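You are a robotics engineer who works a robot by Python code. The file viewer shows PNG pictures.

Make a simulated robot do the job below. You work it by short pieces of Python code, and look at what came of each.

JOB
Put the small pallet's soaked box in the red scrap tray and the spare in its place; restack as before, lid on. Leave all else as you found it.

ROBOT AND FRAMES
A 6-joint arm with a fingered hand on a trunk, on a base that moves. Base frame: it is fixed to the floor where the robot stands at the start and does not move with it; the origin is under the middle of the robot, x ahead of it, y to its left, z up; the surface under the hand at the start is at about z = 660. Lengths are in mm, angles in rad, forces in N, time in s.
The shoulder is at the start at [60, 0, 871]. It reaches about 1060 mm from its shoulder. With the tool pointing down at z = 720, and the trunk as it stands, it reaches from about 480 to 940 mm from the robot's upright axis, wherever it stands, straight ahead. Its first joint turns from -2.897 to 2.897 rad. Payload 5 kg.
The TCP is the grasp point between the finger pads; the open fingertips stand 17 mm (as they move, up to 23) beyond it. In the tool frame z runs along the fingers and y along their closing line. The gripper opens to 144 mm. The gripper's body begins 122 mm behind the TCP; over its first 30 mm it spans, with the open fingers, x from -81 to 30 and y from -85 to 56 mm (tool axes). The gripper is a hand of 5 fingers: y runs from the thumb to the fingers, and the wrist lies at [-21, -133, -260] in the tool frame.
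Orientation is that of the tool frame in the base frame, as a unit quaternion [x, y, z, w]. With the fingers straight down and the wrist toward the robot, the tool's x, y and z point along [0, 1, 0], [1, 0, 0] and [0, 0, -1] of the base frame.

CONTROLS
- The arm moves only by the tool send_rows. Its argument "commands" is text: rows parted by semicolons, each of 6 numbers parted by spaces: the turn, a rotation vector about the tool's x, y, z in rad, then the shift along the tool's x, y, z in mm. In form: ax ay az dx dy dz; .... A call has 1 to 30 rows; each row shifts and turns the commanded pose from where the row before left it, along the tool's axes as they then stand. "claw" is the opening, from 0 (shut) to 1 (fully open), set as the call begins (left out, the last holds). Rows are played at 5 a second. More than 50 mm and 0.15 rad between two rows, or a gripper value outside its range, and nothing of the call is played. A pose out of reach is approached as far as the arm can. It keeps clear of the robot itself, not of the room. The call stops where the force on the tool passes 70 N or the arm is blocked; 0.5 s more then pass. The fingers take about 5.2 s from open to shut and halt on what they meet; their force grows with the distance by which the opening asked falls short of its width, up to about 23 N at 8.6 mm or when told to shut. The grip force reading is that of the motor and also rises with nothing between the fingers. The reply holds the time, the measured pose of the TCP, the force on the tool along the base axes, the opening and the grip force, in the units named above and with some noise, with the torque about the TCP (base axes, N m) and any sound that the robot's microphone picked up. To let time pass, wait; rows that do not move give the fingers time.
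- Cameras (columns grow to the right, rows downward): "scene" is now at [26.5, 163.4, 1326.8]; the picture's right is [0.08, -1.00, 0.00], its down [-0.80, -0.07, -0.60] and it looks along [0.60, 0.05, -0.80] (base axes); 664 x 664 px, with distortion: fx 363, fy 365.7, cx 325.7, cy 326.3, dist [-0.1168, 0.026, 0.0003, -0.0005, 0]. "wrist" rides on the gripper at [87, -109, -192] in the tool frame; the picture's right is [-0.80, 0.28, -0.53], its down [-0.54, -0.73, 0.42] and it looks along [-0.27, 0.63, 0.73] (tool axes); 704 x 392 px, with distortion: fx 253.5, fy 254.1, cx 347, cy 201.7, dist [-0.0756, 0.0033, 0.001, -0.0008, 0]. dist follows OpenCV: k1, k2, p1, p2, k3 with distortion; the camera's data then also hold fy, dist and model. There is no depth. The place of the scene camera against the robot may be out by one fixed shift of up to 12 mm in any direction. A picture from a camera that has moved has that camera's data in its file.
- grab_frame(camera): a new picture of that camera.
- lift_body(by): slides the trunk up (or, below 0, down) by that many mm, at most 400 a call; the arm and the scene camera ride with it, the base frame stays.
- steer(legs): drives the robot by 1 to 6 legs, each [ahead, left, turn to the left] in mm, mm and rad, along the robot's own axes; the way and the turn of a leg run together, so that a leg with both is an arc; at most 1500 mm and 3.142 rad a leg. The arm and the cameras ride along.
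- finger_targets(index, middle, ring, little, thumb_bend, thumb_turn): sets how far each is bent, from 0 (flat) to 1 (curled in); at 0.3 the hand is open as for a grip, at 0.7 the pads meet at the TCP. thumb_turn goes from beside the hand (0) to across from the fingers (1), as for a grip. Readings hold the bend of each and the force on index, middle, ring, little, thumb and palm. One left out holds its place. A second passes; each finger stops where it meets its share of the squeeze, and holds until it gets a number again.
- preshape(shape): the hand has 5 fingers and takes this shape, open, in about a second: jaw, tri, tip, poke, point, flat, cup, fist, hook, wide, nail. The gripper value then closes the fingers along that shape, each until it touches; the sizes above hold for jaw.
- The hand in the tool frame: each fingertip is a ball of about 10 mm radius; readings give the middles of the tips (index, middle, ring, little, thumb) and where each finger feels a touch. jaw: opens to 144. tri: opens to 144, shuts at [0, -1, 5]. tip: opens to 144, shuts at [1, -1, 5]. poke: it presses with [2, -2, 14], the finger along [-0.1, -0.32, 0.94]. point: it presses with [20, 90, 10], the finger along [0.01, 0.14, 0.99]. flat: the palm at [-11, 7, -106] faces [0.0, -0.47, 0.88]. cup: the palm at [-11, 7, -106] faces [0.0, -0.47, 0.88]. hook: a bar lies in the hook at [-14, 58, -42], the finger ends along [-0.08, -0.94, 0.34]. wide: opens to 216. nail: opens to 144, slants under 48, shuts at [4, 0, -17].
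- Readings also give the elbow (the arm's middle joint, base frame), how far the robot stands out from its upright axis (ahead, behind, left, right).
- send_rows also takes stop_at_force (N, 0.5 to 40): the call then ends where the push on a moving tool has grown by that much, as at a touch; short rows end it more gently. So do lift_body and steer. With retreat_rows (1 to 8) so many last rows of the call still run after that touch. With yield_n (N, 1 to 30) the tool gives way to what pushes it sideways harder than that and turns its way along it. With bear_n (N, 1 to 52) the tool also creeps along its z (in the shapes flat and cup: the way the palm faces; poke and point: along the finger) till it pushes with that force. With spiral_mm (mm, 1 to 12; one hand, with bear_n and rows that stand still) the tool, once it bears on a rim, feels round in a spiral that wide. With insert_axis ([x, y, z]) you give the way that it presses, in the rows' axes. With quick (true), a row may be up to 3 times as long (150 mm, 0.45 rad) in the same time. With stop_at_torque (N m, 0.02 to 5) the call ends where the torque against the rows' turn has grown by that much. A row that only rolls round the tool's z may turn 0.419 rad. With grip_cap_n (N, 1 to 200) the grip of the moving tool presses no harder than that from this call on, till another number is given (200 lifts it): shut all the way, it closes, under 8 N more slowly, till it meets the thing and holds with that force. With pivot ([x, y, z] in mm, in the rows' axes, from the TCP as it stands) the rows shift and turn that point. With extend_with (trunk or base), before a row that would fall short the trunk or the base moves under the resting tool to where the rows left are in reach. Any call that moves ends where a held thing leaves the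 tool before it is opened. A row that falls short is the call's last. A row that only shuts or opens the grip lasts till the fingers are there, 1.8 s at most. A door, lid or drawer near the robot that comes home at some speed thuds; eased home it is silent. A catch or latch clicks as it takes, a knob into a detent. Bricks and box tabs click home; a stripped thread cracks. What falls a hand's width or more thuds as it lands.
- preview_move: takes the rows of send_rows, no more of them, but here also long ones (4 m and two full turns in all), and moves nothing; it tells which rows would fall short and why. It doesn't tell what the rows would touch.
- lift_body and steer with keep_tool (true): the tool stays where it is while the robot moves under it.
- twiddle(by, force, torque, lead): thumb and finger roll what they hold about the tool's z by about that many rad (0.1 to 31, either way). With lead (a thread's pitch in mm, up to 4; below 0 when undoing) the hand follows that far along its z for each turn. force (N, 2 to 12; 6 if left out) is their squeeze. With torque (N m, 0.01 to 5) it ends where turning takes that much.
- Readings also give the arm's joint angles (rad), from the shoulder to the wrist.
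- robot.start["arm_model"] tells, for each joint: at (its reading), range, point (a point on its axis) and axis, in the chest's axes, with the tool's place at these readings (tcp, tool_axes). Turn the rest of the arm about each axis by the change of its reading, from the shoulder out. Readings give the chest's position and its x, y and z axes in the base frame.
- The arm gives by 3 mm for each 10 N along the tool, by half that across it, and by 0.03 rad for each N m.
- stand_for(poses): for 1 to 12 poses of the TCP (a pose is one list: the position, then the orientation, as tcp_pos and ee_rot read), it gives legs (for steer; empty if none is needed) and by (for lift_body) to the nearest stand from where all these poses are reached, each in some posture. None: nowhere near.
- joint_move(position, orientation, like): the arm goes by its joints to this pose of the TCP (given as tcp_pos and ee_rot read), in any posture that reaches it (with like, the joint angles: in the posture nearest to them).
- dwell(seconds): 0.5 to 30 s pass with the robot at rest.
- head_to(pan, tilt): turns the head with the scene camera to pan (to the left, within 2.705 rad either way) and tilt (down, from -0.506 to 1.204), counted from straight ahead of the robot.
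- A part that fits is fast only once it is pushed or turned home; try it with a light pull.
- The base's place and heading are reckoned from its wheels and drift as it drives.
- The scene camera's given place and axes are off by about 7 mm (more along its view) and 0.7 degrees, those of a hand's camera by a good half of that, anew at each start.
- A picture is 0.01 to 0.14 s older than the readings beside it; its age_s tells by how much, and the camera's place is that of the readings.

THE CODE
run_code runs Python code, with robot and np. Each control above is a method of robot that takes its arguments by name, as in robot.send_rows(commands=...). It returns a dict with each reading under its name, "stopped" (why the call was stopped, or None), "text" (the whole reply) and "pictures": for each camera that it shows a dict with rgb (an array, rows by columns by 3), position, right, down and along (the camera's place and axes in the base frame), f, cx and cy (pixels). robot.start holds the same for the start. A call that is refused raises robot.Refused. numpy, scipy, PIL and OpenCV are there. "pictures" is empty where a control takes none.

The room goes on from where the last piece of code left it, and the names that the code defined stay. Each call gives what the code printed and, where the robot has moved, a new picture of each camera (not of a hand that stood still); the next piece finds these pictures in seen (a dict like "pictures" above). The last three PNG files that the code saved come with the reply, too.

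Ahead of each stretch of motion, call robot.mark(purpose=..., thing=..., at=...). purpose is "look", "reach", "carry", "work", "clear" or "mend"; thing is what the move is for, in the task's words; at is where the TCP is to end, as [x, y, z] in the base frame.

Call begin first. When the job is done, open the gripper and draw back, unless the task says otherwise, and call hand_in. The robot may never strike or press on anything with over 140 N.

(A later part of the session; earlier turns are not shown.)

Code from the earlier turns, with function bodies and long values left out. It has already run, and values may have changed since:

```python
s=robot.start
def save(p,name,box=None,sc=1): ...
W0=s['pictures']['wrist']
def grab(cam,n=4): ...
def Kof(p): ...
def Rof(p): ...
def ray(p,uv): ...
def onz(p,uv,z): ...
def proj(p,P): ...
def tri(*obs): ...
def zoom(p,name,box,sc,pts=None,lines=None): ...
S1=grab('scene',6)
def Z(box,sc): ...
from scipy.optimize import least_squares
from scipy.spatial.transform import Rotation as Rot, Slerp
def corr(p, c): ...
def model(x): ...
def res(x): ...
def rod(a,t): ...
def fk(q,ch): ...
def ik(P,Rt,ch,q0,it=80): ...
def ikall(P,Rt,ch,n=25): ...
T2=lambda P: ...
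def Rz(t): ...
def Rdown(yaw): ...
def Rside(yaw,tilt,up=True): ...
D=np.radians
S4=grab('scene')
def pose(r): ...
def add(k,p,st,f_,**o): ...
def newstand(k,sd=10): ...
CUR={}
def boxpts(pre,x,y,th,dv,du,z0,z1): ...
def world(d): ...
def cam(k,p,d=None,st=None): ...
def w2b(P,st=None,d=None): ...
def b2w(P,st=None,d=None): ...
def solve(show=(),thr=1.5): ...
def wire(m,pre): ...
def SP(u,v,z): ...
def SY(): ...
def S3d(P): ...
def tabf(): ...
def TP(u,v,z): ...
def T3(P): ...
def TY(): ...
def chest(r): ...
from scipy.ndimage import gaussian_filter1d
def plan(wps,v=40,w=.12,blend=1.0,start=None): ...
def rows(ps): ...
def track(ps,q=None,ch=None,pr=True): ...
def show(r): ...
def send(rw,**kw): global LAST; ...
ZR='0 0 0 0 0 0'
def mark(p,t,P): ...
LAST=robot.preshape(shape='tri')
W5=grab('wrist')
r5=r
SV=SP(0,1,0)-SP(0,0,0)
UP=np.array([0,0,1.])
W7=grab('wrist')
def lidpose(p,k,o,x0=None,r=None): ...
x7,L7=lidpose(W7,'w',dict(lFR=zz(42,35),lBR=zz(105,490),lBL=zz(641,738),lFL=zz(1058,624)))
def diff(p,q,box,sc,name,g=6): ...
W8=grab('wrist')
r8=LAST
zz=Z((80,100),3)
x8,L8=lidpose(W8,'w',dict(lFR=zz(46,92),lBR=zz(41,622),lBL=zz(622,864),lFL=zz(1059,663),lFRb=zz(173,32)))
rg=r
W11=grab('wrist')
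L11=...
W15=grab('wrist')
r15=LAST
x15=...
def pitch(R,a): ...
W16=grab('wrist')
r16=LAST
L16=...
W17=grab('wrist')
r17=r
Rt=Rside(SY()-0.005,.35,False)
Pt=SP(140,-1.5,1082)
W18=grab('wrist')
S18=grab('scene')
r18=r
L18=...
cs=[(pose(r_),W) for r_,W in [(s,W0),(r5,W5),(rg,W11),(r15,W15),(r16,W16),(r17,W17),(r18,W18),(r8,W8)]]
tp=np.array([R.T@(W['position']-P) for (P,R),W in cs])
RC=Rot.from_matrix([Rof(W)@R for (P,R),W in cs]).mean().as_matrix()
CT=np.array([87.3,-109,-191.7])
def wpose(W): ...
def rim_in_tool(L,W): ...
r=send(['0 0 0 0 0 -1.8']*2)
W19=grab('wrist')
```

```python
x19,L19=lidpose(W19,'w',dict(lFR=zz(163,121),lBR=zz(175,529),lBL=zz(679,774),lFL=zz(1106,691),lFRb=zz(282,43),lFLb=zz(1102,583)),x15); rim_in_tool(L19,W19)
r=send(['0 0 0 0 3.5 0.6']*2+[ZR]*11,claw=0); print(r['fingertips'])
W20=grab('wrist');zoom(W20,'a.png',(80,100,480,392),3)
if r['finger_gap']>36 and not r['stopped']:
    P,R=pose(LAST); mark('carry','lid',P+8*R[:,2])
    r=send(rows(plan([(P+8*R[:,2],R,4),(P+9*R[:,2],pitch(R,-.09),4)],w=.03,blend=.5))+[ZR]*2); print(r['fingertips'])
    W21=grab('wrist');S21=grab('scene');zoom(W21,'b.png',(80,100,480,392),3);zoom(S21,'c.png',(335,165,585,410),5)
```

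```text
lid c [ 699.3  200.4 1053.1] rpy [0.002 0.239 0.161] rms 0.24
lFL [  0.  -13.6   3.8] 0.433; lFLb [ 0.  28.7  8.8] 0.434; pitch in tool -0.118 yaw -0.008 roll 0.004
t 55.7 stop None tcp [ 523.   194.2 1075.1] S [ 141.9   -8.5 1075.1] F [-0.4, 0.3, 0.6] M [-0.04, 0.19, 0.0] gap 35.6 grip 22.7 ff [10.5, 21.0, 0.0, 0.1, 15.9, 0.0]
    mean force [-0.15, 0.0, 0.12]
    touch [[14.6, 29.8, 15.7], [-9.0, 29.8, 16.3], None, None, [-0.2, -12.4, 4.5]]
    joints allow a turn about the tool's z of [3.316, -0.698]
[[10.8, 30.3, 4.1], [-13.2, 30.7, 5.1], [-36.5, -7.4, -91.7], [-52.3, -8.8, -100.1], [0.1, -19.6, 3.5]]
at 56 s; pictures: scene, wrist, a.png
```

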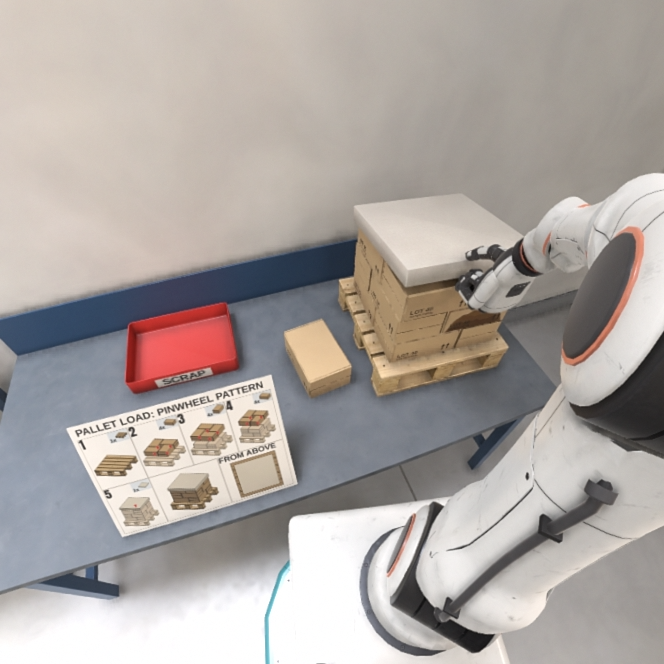

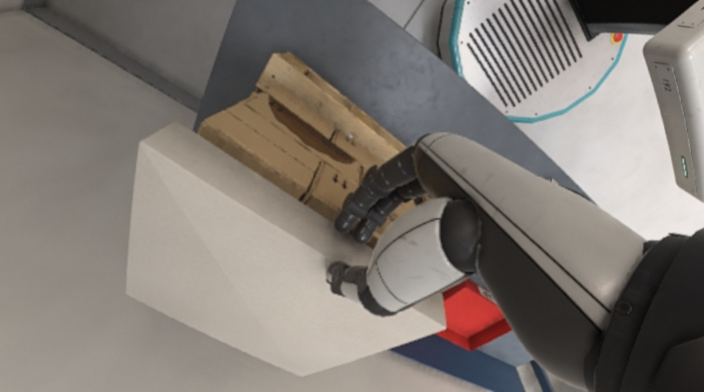

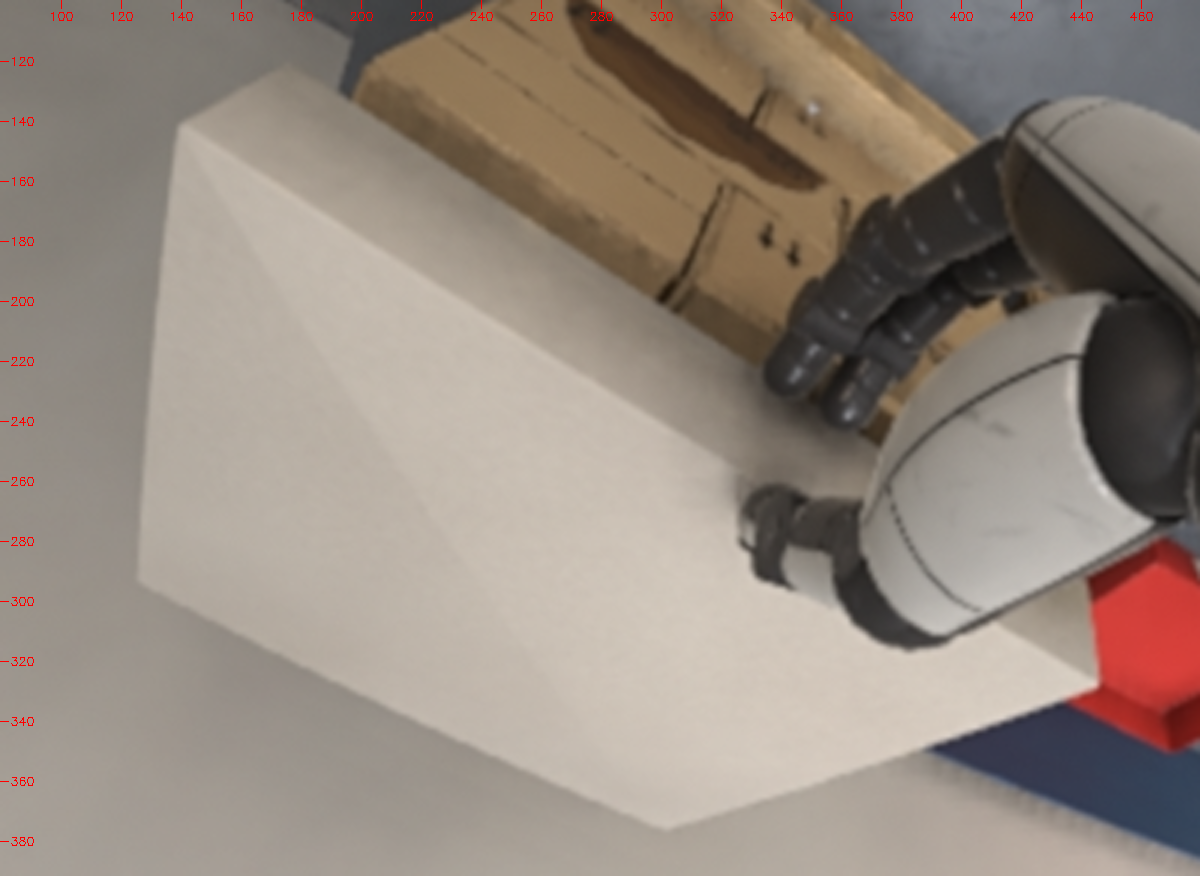

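```python
x20,L20=lidpose(W20,'w',dict(lFR=zz(178,126),lBR=zz(136,581),lBL=zz(667,830),lFL=zz(1100,685),lFRb=zz(286,63),lFLb=zz(1087,577)),x15); rim_in_tool(L20,W20)
print({n:S3d(v).round(1) for n,v in L20.items()})
P,R=pose(LAST); mark('carry','lid',P+4*SV+4*UP)
r=send(rows(plan([(P+4*SV+4*UP,pitch(R,-x20[4]),4)],w=.025,blend=1))+[ZR]*2); print(r['fingertips'])
W21=grab('wrist');S21=grab('scene');zoom(W21,'a.png',(80,100,480,392),3);zoom(S21,'c.png',(335,165,585,410),5);diff(W20,W21,(80,100,480,392),3,'b.png',3)
```

```text
lid c [ 703.9  202.6 1058.4] rpy [0.007 0.138 0.168] rms 0.61
lFL [  0.  -10.1   8.2] 0.433; lFLb [ 0.  31.4 17.7] 0.434; pitch in tool -0.225 yaw -0.015 roll 0.006
{'lFL': array([  -6. ,    1.5, 1083. ]), 'lFLb': array([  -6.3,   -4.3, 1040.8]), 'lFR': array([ 333.4,    5.1, 1080.5]), 'lFRb': array([ 333.2,   -0.7, 1038.4]), 'lBR': array([ 329.5,  341.3, 1033.8]), 'lBRb': array([329.3, 335.5, 991.6]), 'lBL': array([  -9.9,  337.8, 1036.2]), 'lBLb': array([-10.2, 331.9, 994.1])}
t 57.7 stop None tcp [ 526.3  196.2 1079.6] S [ 140.4   -5.  1079.6] F [-0.7, 0.3, -1.1] M [0.0, 0.22, -0.01] gap 34.4 grip 23.1 ff [11.2, 21.6, 0.1, 0.0, 17.3, 0.0]
    mean force [0.16, 0.09, -1.23]
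    touch [[15.6, 29.6, 15.9], [-8.9, 30.0, 16.3], None, None, [-0.1, -11.8, 4.2]]
    joints allow a turn about the tool's z of [3.491, -0.524]
[[11.6, 29.7, 5.8], [-12.7, 31.2, 4.7], [-35.4, -5.8, -92.5], [-52.3, -8.8, -100.1], [0.1, -19.6, 3.5]]
at 58 s; pictures: scene, wrist, a.png, c.png, b.png
```

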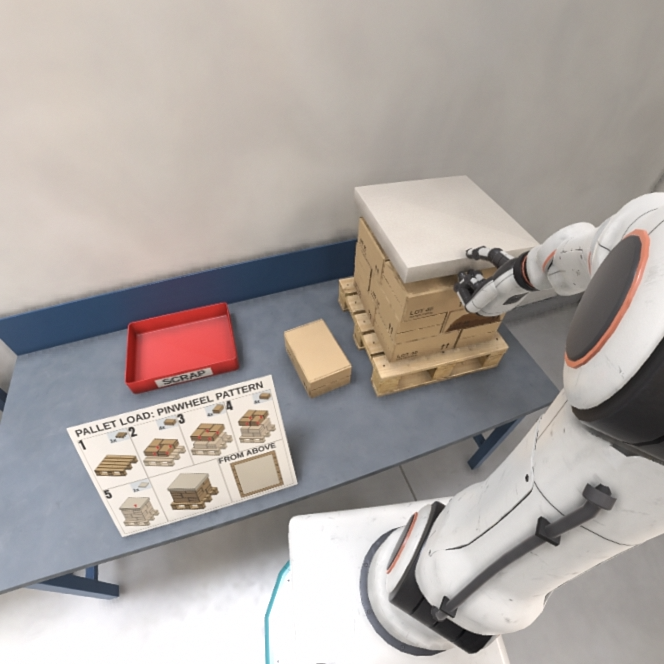

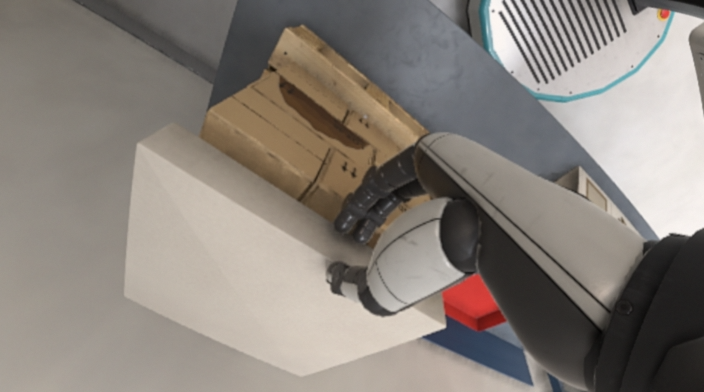

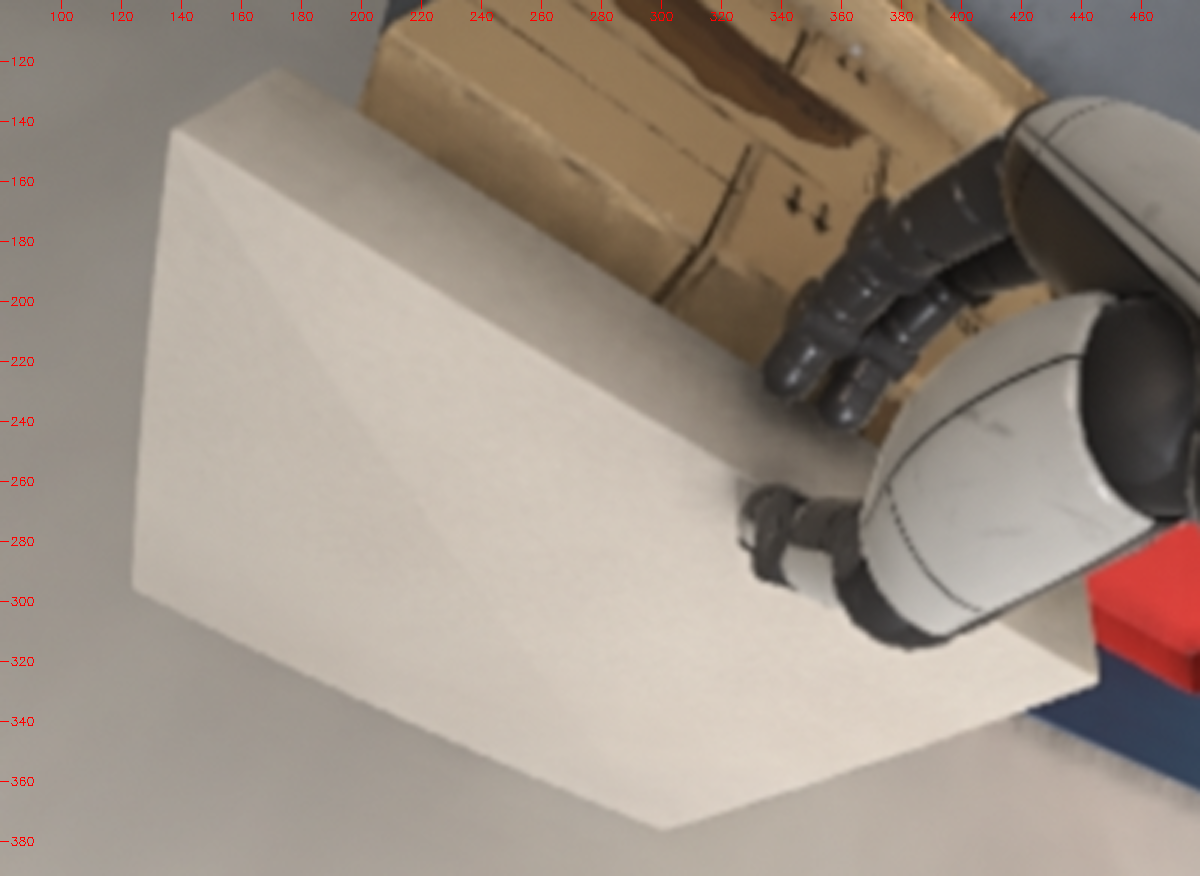

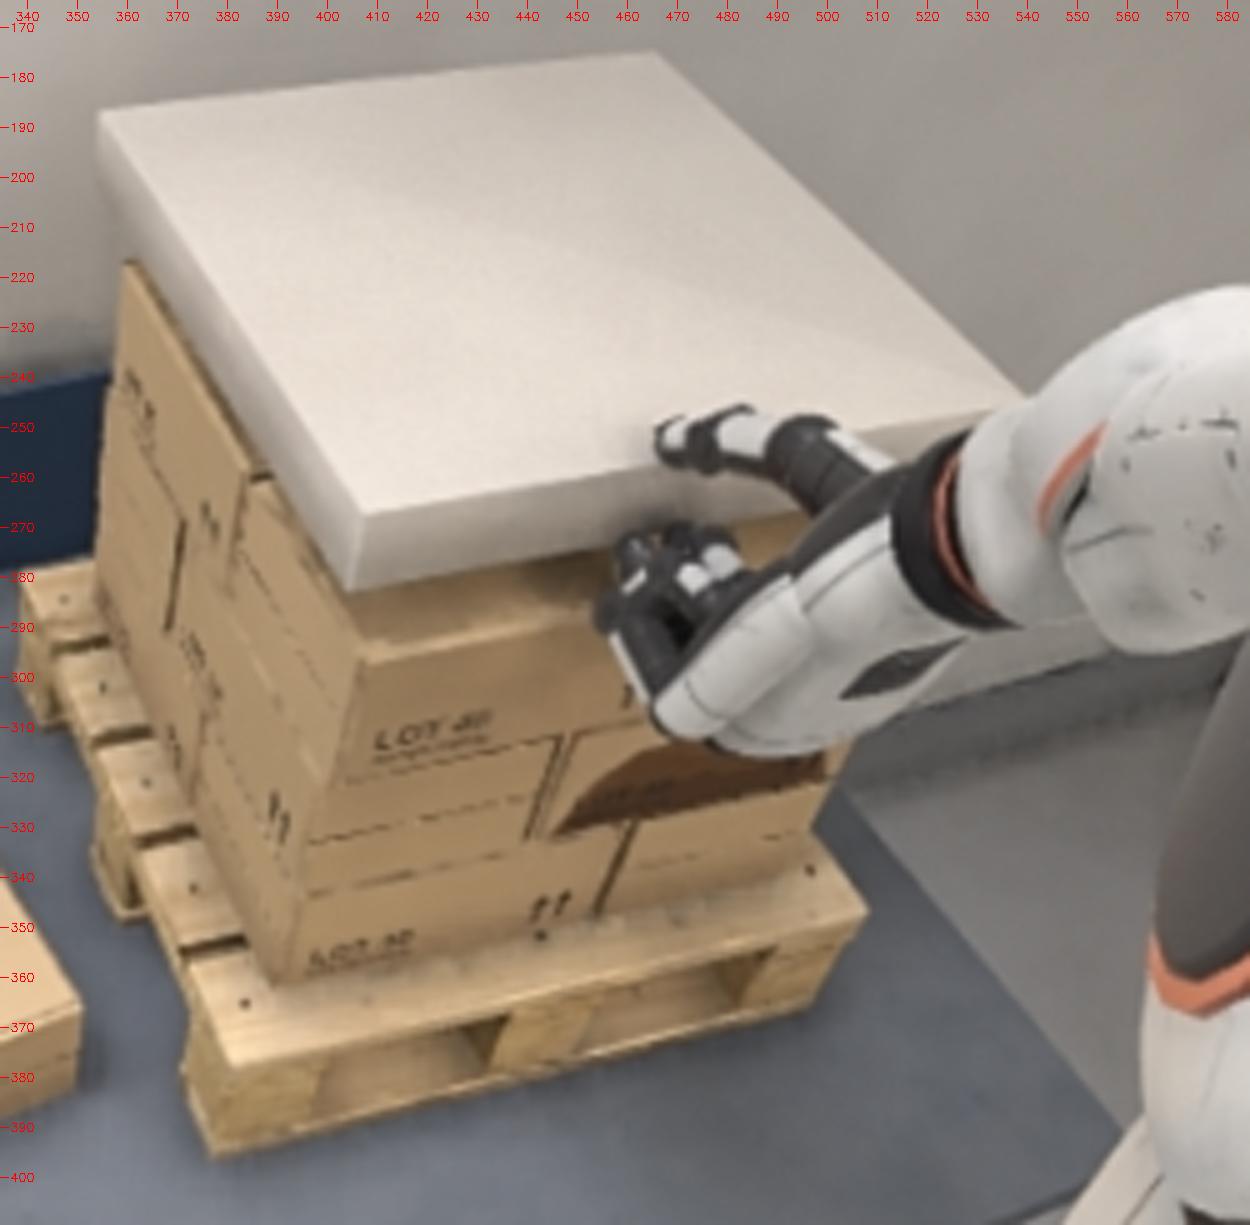

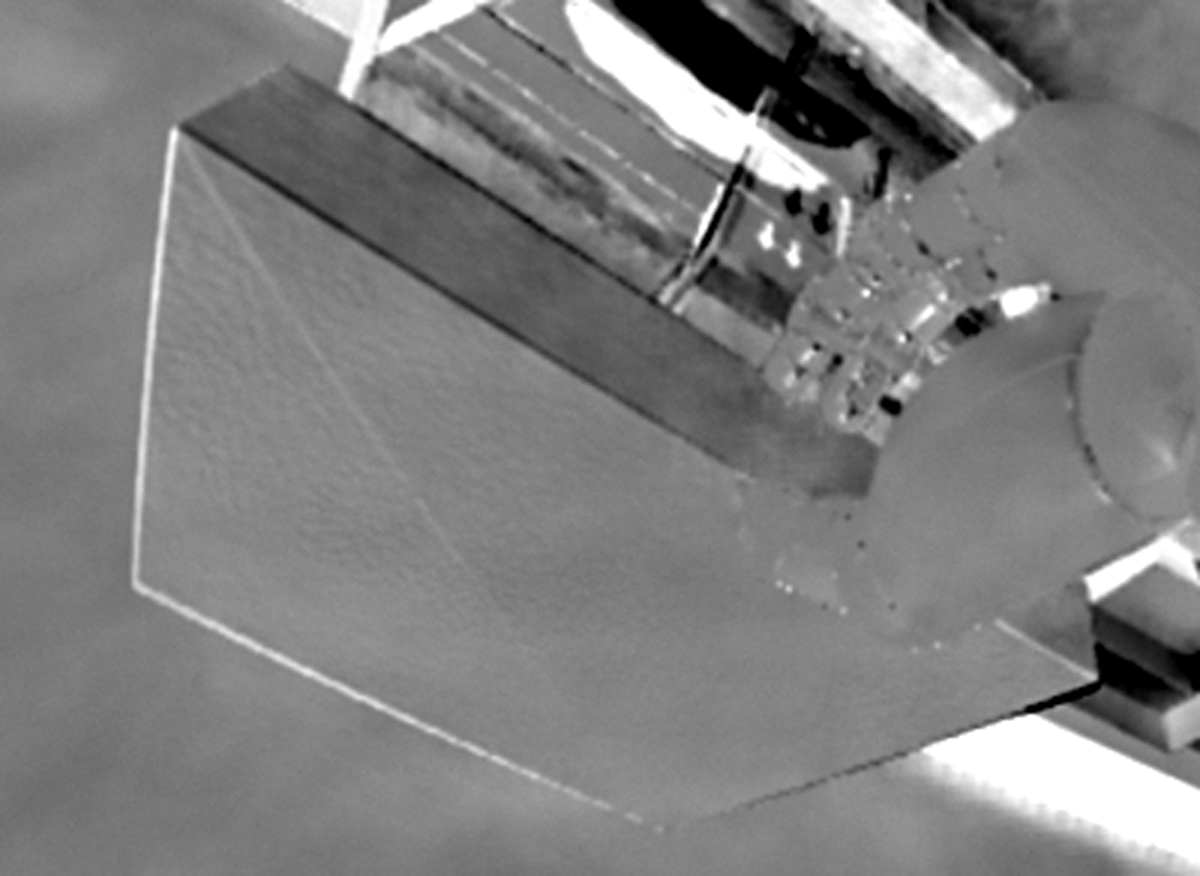

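```python
LAST=robot.dwell(seconds=1.0); show(LAST)
W22=grab('wrist'); diff(W21,W22,(80,100,480,392),3,'b.png',4)
x21,L21=lidpose(W21,'w',dict(lFR=zz(171,130),lBR=zz(132,588),lBL=zz(663,830),lFL=zz(1100,683),lFRb=zz(278,65),lFLb=zz(1087,576)),x15); rim_in_tool(L21,W21)
m=world(CUR); print({n:T3(w2b(m[n])).round() for n in ['cL','cLt','cR','cRt','cRf','tFL','tBL']},TY())
P,R=wpose(W22); print('tcp T',T3(P),'robot T',T3(chest(LAST)[:3]))
print({n:T3(v).round() for n,v in L21.items()})
```

```text
t 58.7 stop None tcp [ 526.5  196.3 1079.5] S [ 140.4   -4.8 1079.5] F [-0.6, 1.3, -0.9] M [0.01, 0.2, 0.02] gap 34.6 grip 23.5 ff [12.0, 21.4, 0.0, 0.0, 17.6, 0.1]
    mean force [0.09, 0.15, -1.13]
    touch [[16.4, 28.6, 15.6], [-8.8, 28.9, 16.1], None, None, [0.7, -12.3, 5.2]]
lid c [ 709.3  202.6 1088.8] rpy [-0.002 -0.003  0.166] rms 0.56
lFL [  0.  -10.9   7.9] 0.434; lFLb [ 0.  30.6 17.5] 0.434; pitch in tool -0.229 yaw -0.014 roll -0.004
{'cL': array([1227.,   35.,  664.]), 'cLt': array([1224.,  183.,  925.]), 'cR': array([809.,  32., 664.]), 'cRt': array([809., 183., 922.]), 'cRf': array([807., 221., 664.]), 'tFL': array([1577.,   -0.,  662.]), 'tBL': array([1583.,  692.,  662.])} 0.22896012275334365
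tcp T [ 345.963  212.91  1079.256] robot T [ 712.913 -320.932 1110.1  ]
{'lFL': array([ 492.,  232., 1088.]), 'lFLb': array([ 492.,  232., 1045.]), 'lFR': array([ 153.,  211., 1089.]), 'lFRb': array([ 153.,  211., 1046.]), 'lBR': array([ 132.,  549., 1090.]), 'lBRb': array([ 132.,  550., 1047.]), 'lBL': array([ 471.,  571., 1089.]), 'lBLb': array([ 470.,  571., 1047.])}
at 59 s; pictures: scene, wrist, b.png
```

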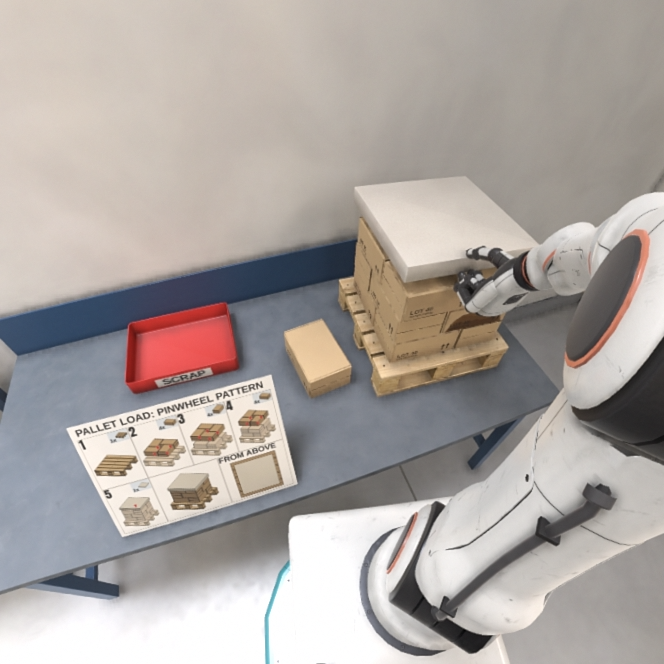

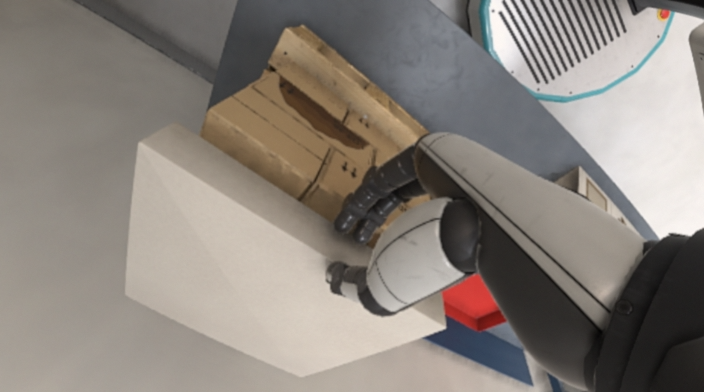

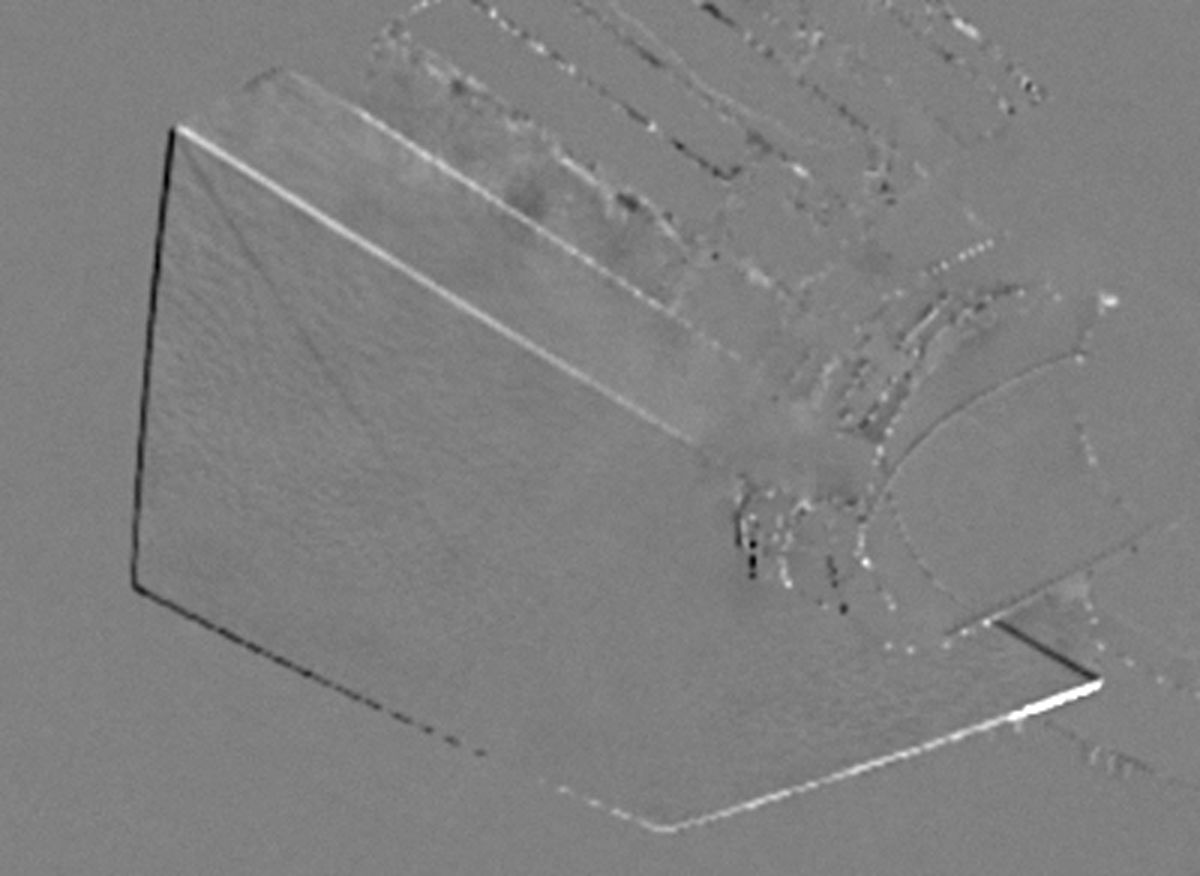

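```python
print([T3(w2b(onz(cam('s',S1,st=0),q,0)))[:2].round() for q in [(0,663),(0,500),(0,400),(0,300),(200,663)]])
print([T3(onz(cam('s',S4),q,0))[:2].round() for q in [(0,663),(200,663)]])
turn=TY()+D(8)-x21[5]; ch=chest(LAST); P,R=wpose(W22)
Ptgt=TP(1436,-17,P[2]); B=Ptgt-Rz(turn)@(P-ch[:3]); print(turn,B,T3(B))
chB=np.r_[B,ch[3]+turn]
Q=track(plan([(Ptgt-385*UP,None)],start=(Ptgt,Rz(turn)@R)),ch=chB)
```

```text
[array([1228., -854.]), array([1668., -605.]), array([2083., -370.]), array([2735.,  -24.]), array([ 733., -549.])]
[array([1926.,  -37.]), array([1271., -239.])]
0.20300519052589516 [-581.446 1314.546 1110.1  ] [1687.785 -613.861 1110.1  ]
12 rows; err 0.0001 max step 0.2 min [ 0.66  0.01  2.06  0.68  0.56 -0.02] max [0.66 0.95 2.25 2.01 0.76 1.5 ] end [ 0.66  0.95  2.06  2.01  0.71 -0.02]
at 59 s; pictures: none, as the robot has not moved
```

```python
mark('look','floor on the way to the table end',pose(LAST)[0])
LAST=robot.head_to(pan=1.95,tilt=0.85); show(LAST)
```

```text
t 61.1 stop None tcp [ 526.4  196.3 1079.6] S [ 140.3   -4.9 1079.6] F [0.3, -0.4, -1.6] M [-0.01, 0.21, 0.0] gap 33.9 grip 22.8 ff [12.8, 18.5, 0.0, 0.0, 17.4, 0.0]
    touch [[16.0, 28.8, 16.3], [-8.1, 29.2, 16.6], None, None, [0.2, -13.2, 5.3]]
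at 61 s; pictures: scene, wrist
```

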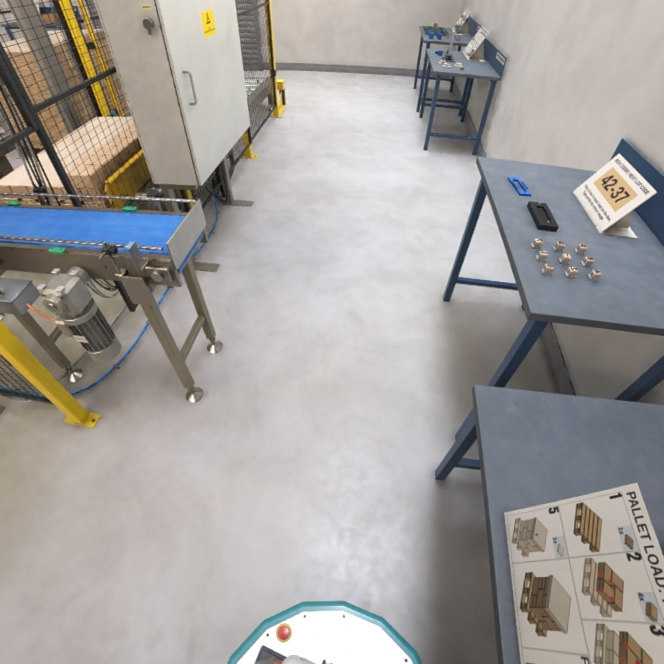

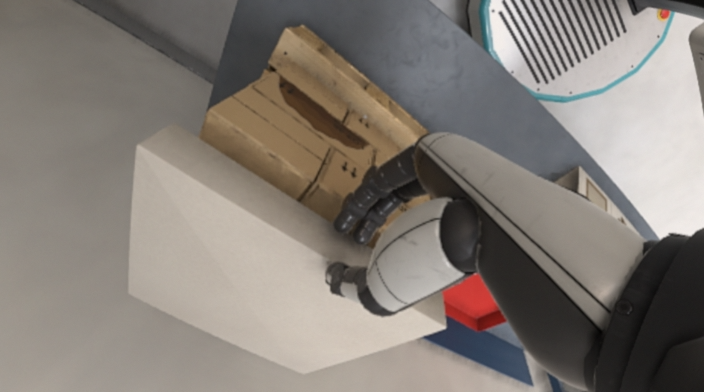

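```python
S23=grab('scene');W23=grab('wrist'); c=cam('s',S23)
print('feet',[T3(onz(c,q,0))[:2].round() for q in [(194,397),(214,348),(95,422),(218,267)]])
for z in (600,700,800,900): print(z,[T3(onz(c,q,z))[:2].round() for q in [(170,245),(203,203),(178,270)]])
print('table',[T3(onz(c,q,662))[:2].round() for q in [(476,385),(664,404),(505,513)]])
zoom(W23,'a.png',(80,100,480,392),3);zoom(S23,'b.png',(0,170,260,450),4);zoom(S23,'c.png',(440,360,664,560),5)
```

```text
feet [array([ 1761., -1127.]), array([ 2069., -1130.]), array([ 1545., -1565.]), array([ 2729., -1341.])]
600 [array([ 2169., -1238.]), array([ 2532., -1222.]), array([ 2010., -1127.])]
700 [array([ 2044., -1147.]), array([ 2369., -1133.]), array([ 1901., -1047.])]
800 [array([ 1919., -1055.]), array([ 2206., -1043.]), array([1793., -968.])]
900 [array([1793., -964.]), array([2043., -954.]), array([1684., -888.])]
table [array([1582.,    4.]), array([1587.,  599.]), array([1226.,   38.])]
at 61 s; pictures: a.png, b.png, c.png
```

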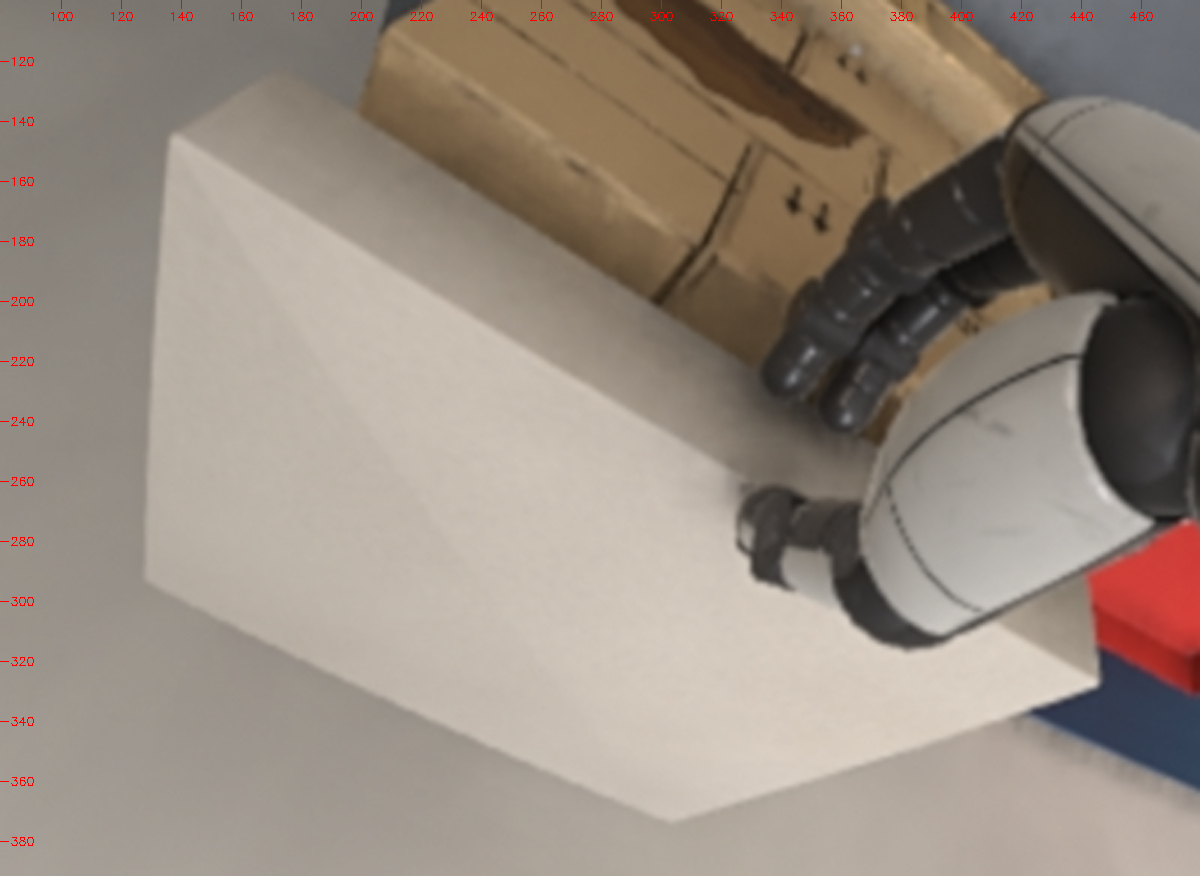

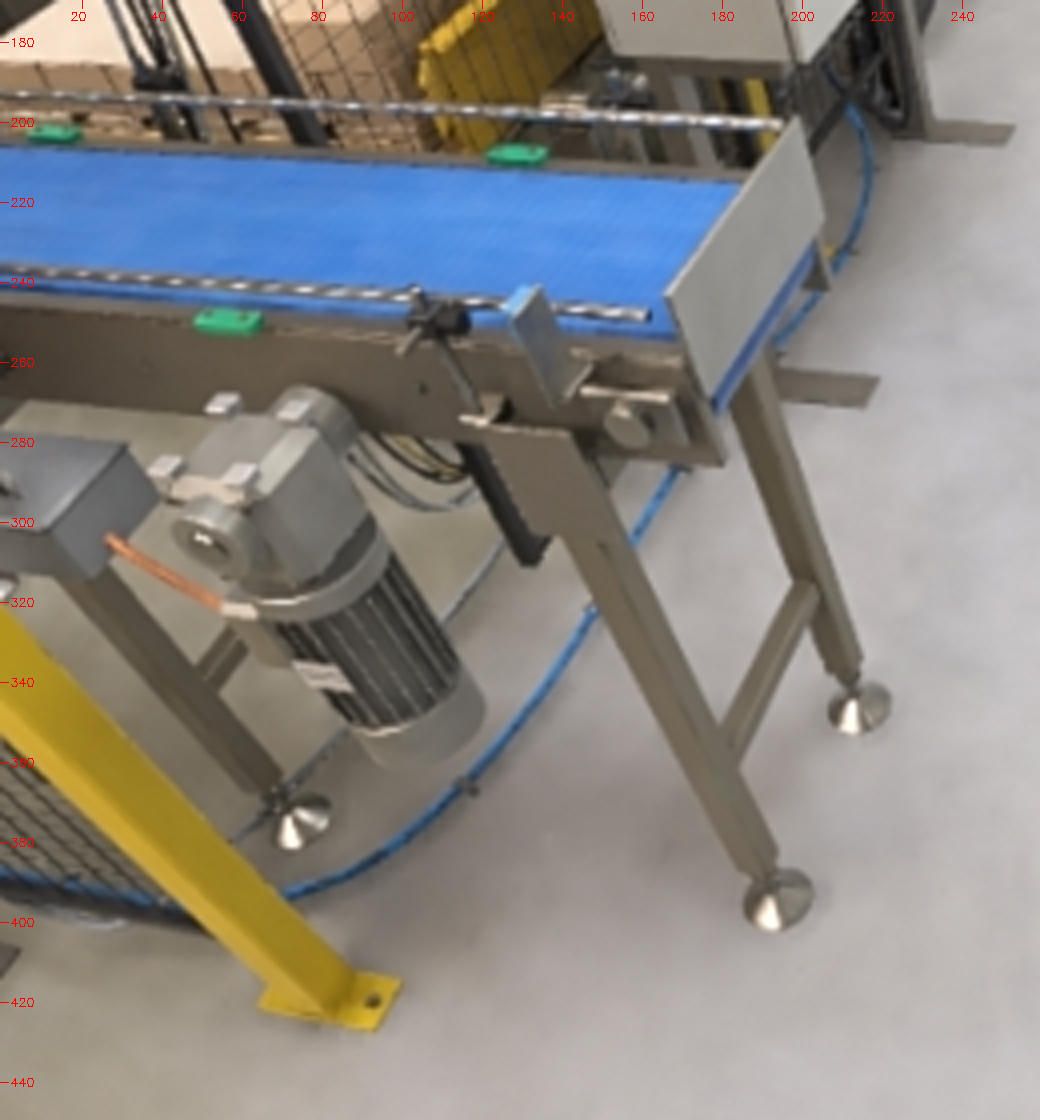

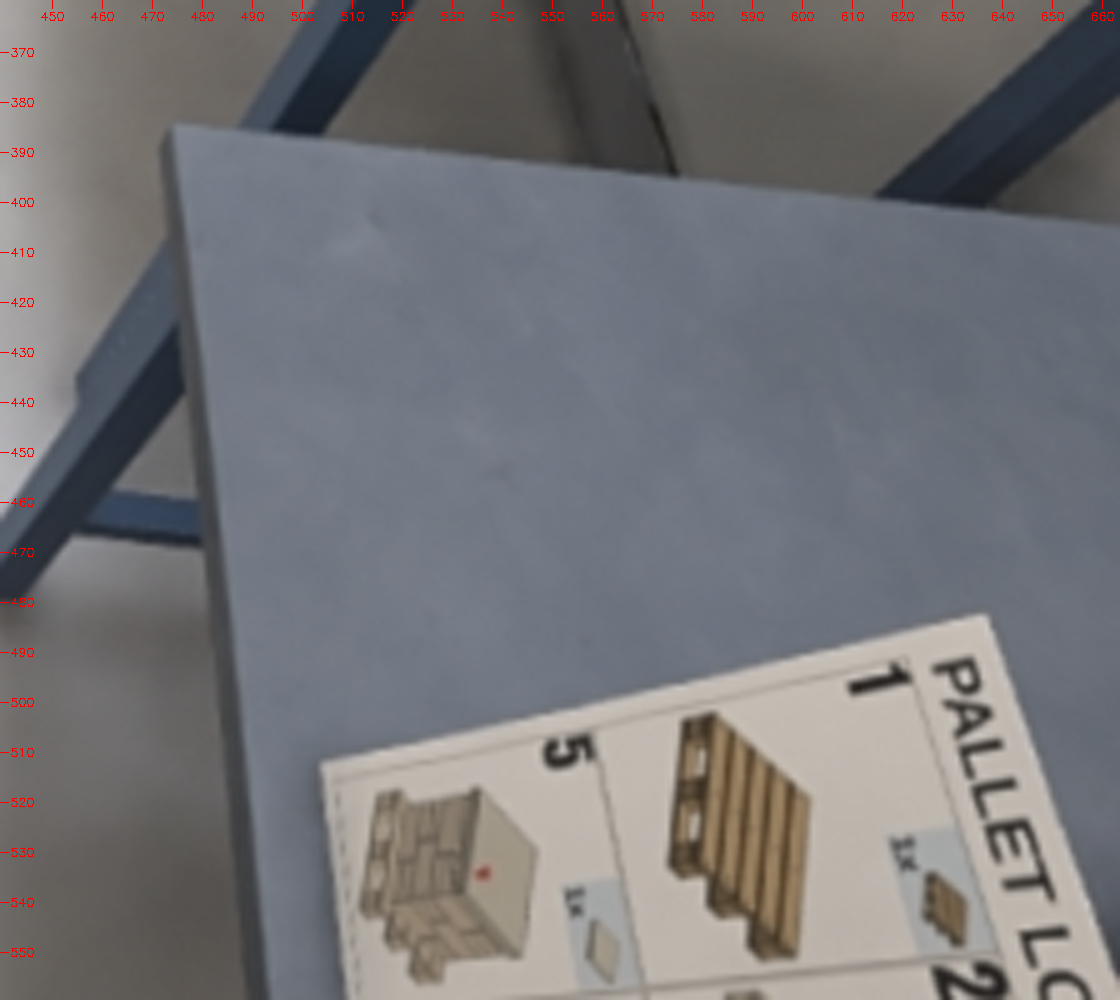

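```python
from scipy.ndimage import map_coordinates, gaussian_filter
def edgepts(p,q,A,B,n=14,rng=4,t0=.08,t1=.92,thr=2.0):
    g=gaussian_filter(p['rgb'].astype(float),(.7,.7,0)); out=[]
    for t in np.linspace(t0,t1,n):
        u=proj(q,[A+(B-A)*t,A+(B-A)*(t+.01)]); d=u[1]-u[0]; d/=np.linalg.norm(d); nn=np.array([-d[1],d[0]])
        if not(5<u[0][0]<g.shape[1]-5 and 5<u[0][1]<g.shape[0]-5): continue
        ss=np.arange(-rng,rng+.01,.1); pr=0
        for o in (-2,-1,0,1,2):
            c=u[0]+o*d+ss[:,None]*nn; pr=pr+np.array([map_coordinates(g[...,k],[c[:,1],c[:,0]],order=1) for k in range(3)])/5
        gr=np.linalg.norm(gaussian_filter1d(pr,6,axis=1,order=1,mode='nearest'),axis=0)*10/1.73; i=gr.argmax()
        if gr[i]>thr and 3<i<len(ss)-4: out.append((t,u[0]+ss[i]*nn,nn))
    return out
def lidfit(p,k,x0,edges=None):
    q=cam(k,p); L=boxpts('l',0,0,0,CUR['lw'],CUR['lw'],-CUR['lh'],0); x=np.array(x0,float)
    edges=edges or [('lFR','lBR',.05,.95),('lBR','lBL',.05,.95),('lBL','lFL',.05,.7),('lFR','lFL',.03,.48),('lFRb','lFLb',.03,.42),('lFR','lFL',.85,.97),('lBL','lFL',.9,.99)]
    Wp=lambda x:{n:x[:3]+Rot.from_euler('xyz',x[3:]).as_matrix()@v for n,v in L.items()}
    for rng in (7,3):
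        M=Wp(x); E=[(a_,b_,*e) for a_,b_,t0,t1 in edges for e in edgepts(p,q,M[a_],M[b_],10,rng,t0,t1)]
        def rs(x):
            M=Wp(x); U=proj(q,[M[a_]+(M[b_]-M[a_])*t for a_,b_,t,u,nn in E]); return np.array([(U[i]-e[3])@e[4] for i,e in enumerate(E)])
        f=least_squares(rs,x,x_scale='jac',loss='soft_l1',f_scale=.4); x=f.x
    print('lid c',x[:3].round(1),'rpy',x[3:].round(3),'n',len(E),'med',np.median(np.abs(f.fun)).round(2),end=' | '); return x,Wp(x)
for W,x_ in [(W20,x20),(W21,x21),(W22,x21),(W23,x21)]:
    xx,LL=lidfit(W,'w',x_); rim_in_tool(LL,W)
```

```text
lid c [ 702.5  202.2 1059.2] rpy [0.011 0.139 0.166] n 70 med 0.13 | lFL [  0.  -10.5   6.5] 0.434; lFLb [ 0.  30.9 16. ] 0.435; pitch in tool -0.225 yaw -0.013 roll 0.011
lid c [ 708.1  202.4 1089. ] rpy [ 0.001 -0.005  0.165] n 70 med 0.11 | lFL [  0.  -10.7   6.7] 0.434; lFLb [ 0.  30.7 16.4] 0.434; pitch in tool -0.23 yaw -0.013 roll -0.001
lid c [ 708.3  202.4 1088.5] rpy [ 0.009 -0.003  0.166] n 70 med 0.1 | lFL [  0.  -10.7   6.7] 0.433; lFLb [ 0.  30.7 16.4] 0.435; pitch in tool -0.229 yaw -0.014 roll 0.008
lid c [ 708.7  203.8 1086.2] rpy [0.004 0.015 0.172] n 70 med 0.15 | lFL [  0.  -11.5   7.1] 0.434; lFLb [ 0.  30.1 16. ] 0.434; pitch in tool -0.21 yaw -0.02 roll 0.001
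at 61 s; pictures: none, as the robot has not moved
```

```python
mark('mend','lid',pose(LAST)[0]-25*SV-10*UP)
LAST=robot.head_to(pan=-0.1,tilt=0.85)
W24=grab('wrist'); x24,L24=lidfit(W24,'w',xx); rim_in_tool(L24,W24)
P,R=pose(LAST); NT=np.array([0,30.5,16.]); N=P+R@NT; print(S3d(N))
N2=N-25*SV; N2[2]=1032
dp=(1032-1014.5)/339.5-x24[4]; print(dp)
R2=pitch(R,dp)
r=send(plan([(N2-R2@NT,R2,6)],w=.02,blend=1))
W25=grab('wrist'); x_=x24.copy(); x_[:3]+=N2-N-UP*170*dp; x_[4]+=dp
x25,L25=lidfit(W25,'w',x_); rim_in_tool(L25,W25); print({n:S3d(v).round(1) for n,v in L25.items() if n[-1]=='b'})
```

```text
lid c [ 708.4  211.7 1082.6] rpy [-0.01   0.038  0.217] n 70 med 0.12 | lFL [  0.  -11.6   7.4] 0.435; lFLb [ 0.  30.2 15.3] 0.433; pitch in tool -0.187 yaw -0.066 roll -0.023
[ 140.436    3.965 1046.18 ]
0.013206862128076119
t 65.1 stop None tcp [ 502.8  191.7 1064.9] S [ 141.2  -28.9 1064.9] F [-0.1, -0.7, -1.2] M [-0.05, 0.21, 0.01] gap 33.9 grip 22.7 ff [18.4, 19.3, 0.0, 0.0, 16.9, 0.0]
    touch [[14.6, 27.8, 15.2], [-8.9, 29.3, 15.7], None, None, [0.2, -12.9, 5.5]]
    joints allow a turn about the tool's z of [3.491, -0.524]
lid c [ 681.8  208.  1067.5] rpy [-0.003  0.045  0.216] n 70 med 0.18 | lFL [  0.  -11.5   7.3] 0.433; lFLb [ 0.  30.2 15.2] 0.433; pitch in tool -0.187 yaw -0.064 roll -0.018
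{'lFLb': array([  -6. ,  -31. , 1032.2]), 'lFRb': array([ 332.8,  -10.5, 1033.3]), 'lBRb': array([ 312.5,  328. , 1017.9]), 'lBLb': array([ -26.4,  307.6, 1016.8])}
at 65 s; pictures: scene, wrist
```

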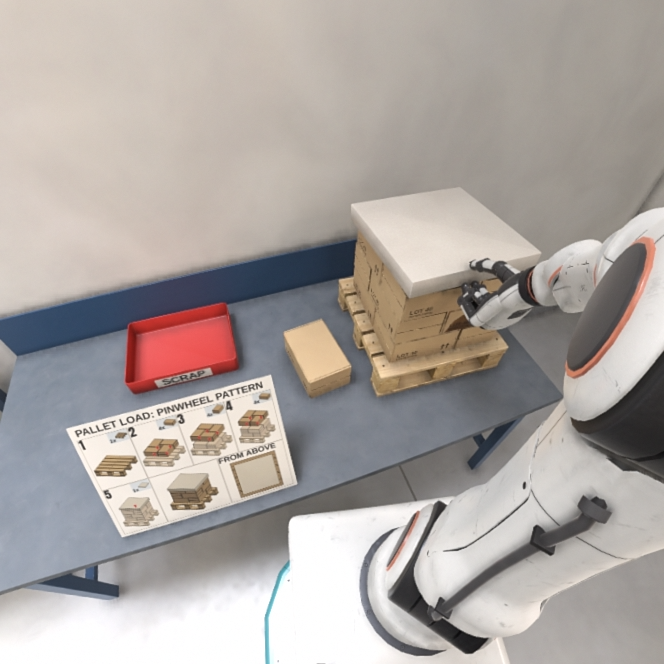

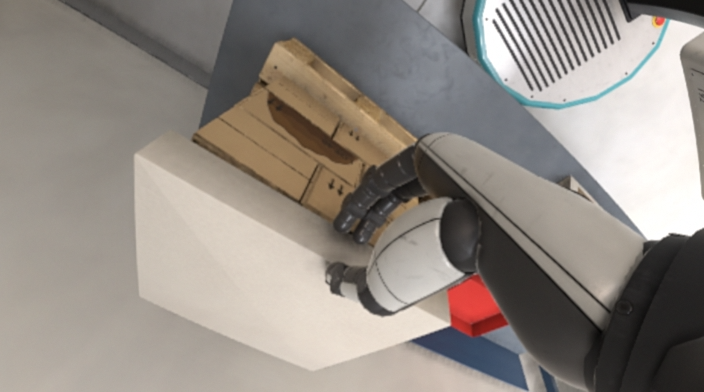

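```python
def about(Pv,R,R2,Pv2,off,n):
    sl=Slerp([0,1],Rot.from_matrix([R,R2])); ts=(1-np.cos(np.linspace(0,np.pi,n+1)))/2
    return [(Pv+(Pv2-Pv)*t-sl(t).as_matrix()@off,sl(t).as_matrix()) for t in ts]
P,R=wpose(W25); N=P+R@NT
R1=pitch(R,.012)
r=send(about(N,R,R1,N,NT,2))
R2=Rz(.045)@pitch(R1,.15)
r=send(about(N,R1,R2,N+2*SV+2*UP,NT,7),claw=.32)
print(r['fingertips'])
W26=grab('wrist'); x26,L26=lidfit(W26,'w',x25); rim_in_tool(L26,W26); print({n:S3d(v).round(1) for n,v in L26.items() if n[-1]=='b'})
zoom(W26,'b.png',(290,190,410,330),8)
```

```text
t 65.8 stop None tcp [ 503.   192.8 1066.1] S [ 140.2  -28.5 1066.1] F [-0.9, -0.5, -1.1] M [0.0, 0.16, 0.03] gap 33.9 grip 23.2 ff [18.4, 18.9, 0.0, 0.0, 17.2, 0.0]
    touch [[15.6, 28.6, 15.1], [-9.4, 29.6, 14.9], None, None, [0.7, -12.4, 5.1]]
    joints allow a turn about the tool's z of [3.491, -0.524]
t 67.7 stop None tcp [ 510.   193.4 1069.8] S [ 140.7  -21.5 1069.8] F [0.3, -0.8, 0.1] M [0.02, 0.03, 0.02] gap 48.9 grip 0.0 ff [0.6, 0.0, 0.1, 0.0, 0.0, 0.0]
    touch [[15.5, 32.1, 15.8], None, None, None, None]
    joints allow a turn about the tool's z of [3.316, -0.698]
[[12.3, 32.6, 5.3], [-11.9, 36.5, 4.4], [-34.2, -8.5, -79.1], [-51.1, -11.3, -89.7], [0.2, -35.3, 4.2]]
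lid c [ 686.9  209.1 1064. ] rpy [0.001 0.048 0.216] n 65 med 0.11 | lFL [ 0.  -5.9  3.1] 0.432; lFLb [ 0.  34.  17.7] 0.433; pitch in tool -0.351 yaw -0.015 roll -0.0
{'lFLb': array([  -6.6,  -25.7, 1029.9]), 'lFRb': array([ 332.2,   -5.5, 1029.5]), 'lBRb': array([ 312. ,  333. , 1013.1]), 'lBLb': array([ -26.9,  312.8, 1013.6])}
at 68 s; pictures: scene, wrist, b.png
```

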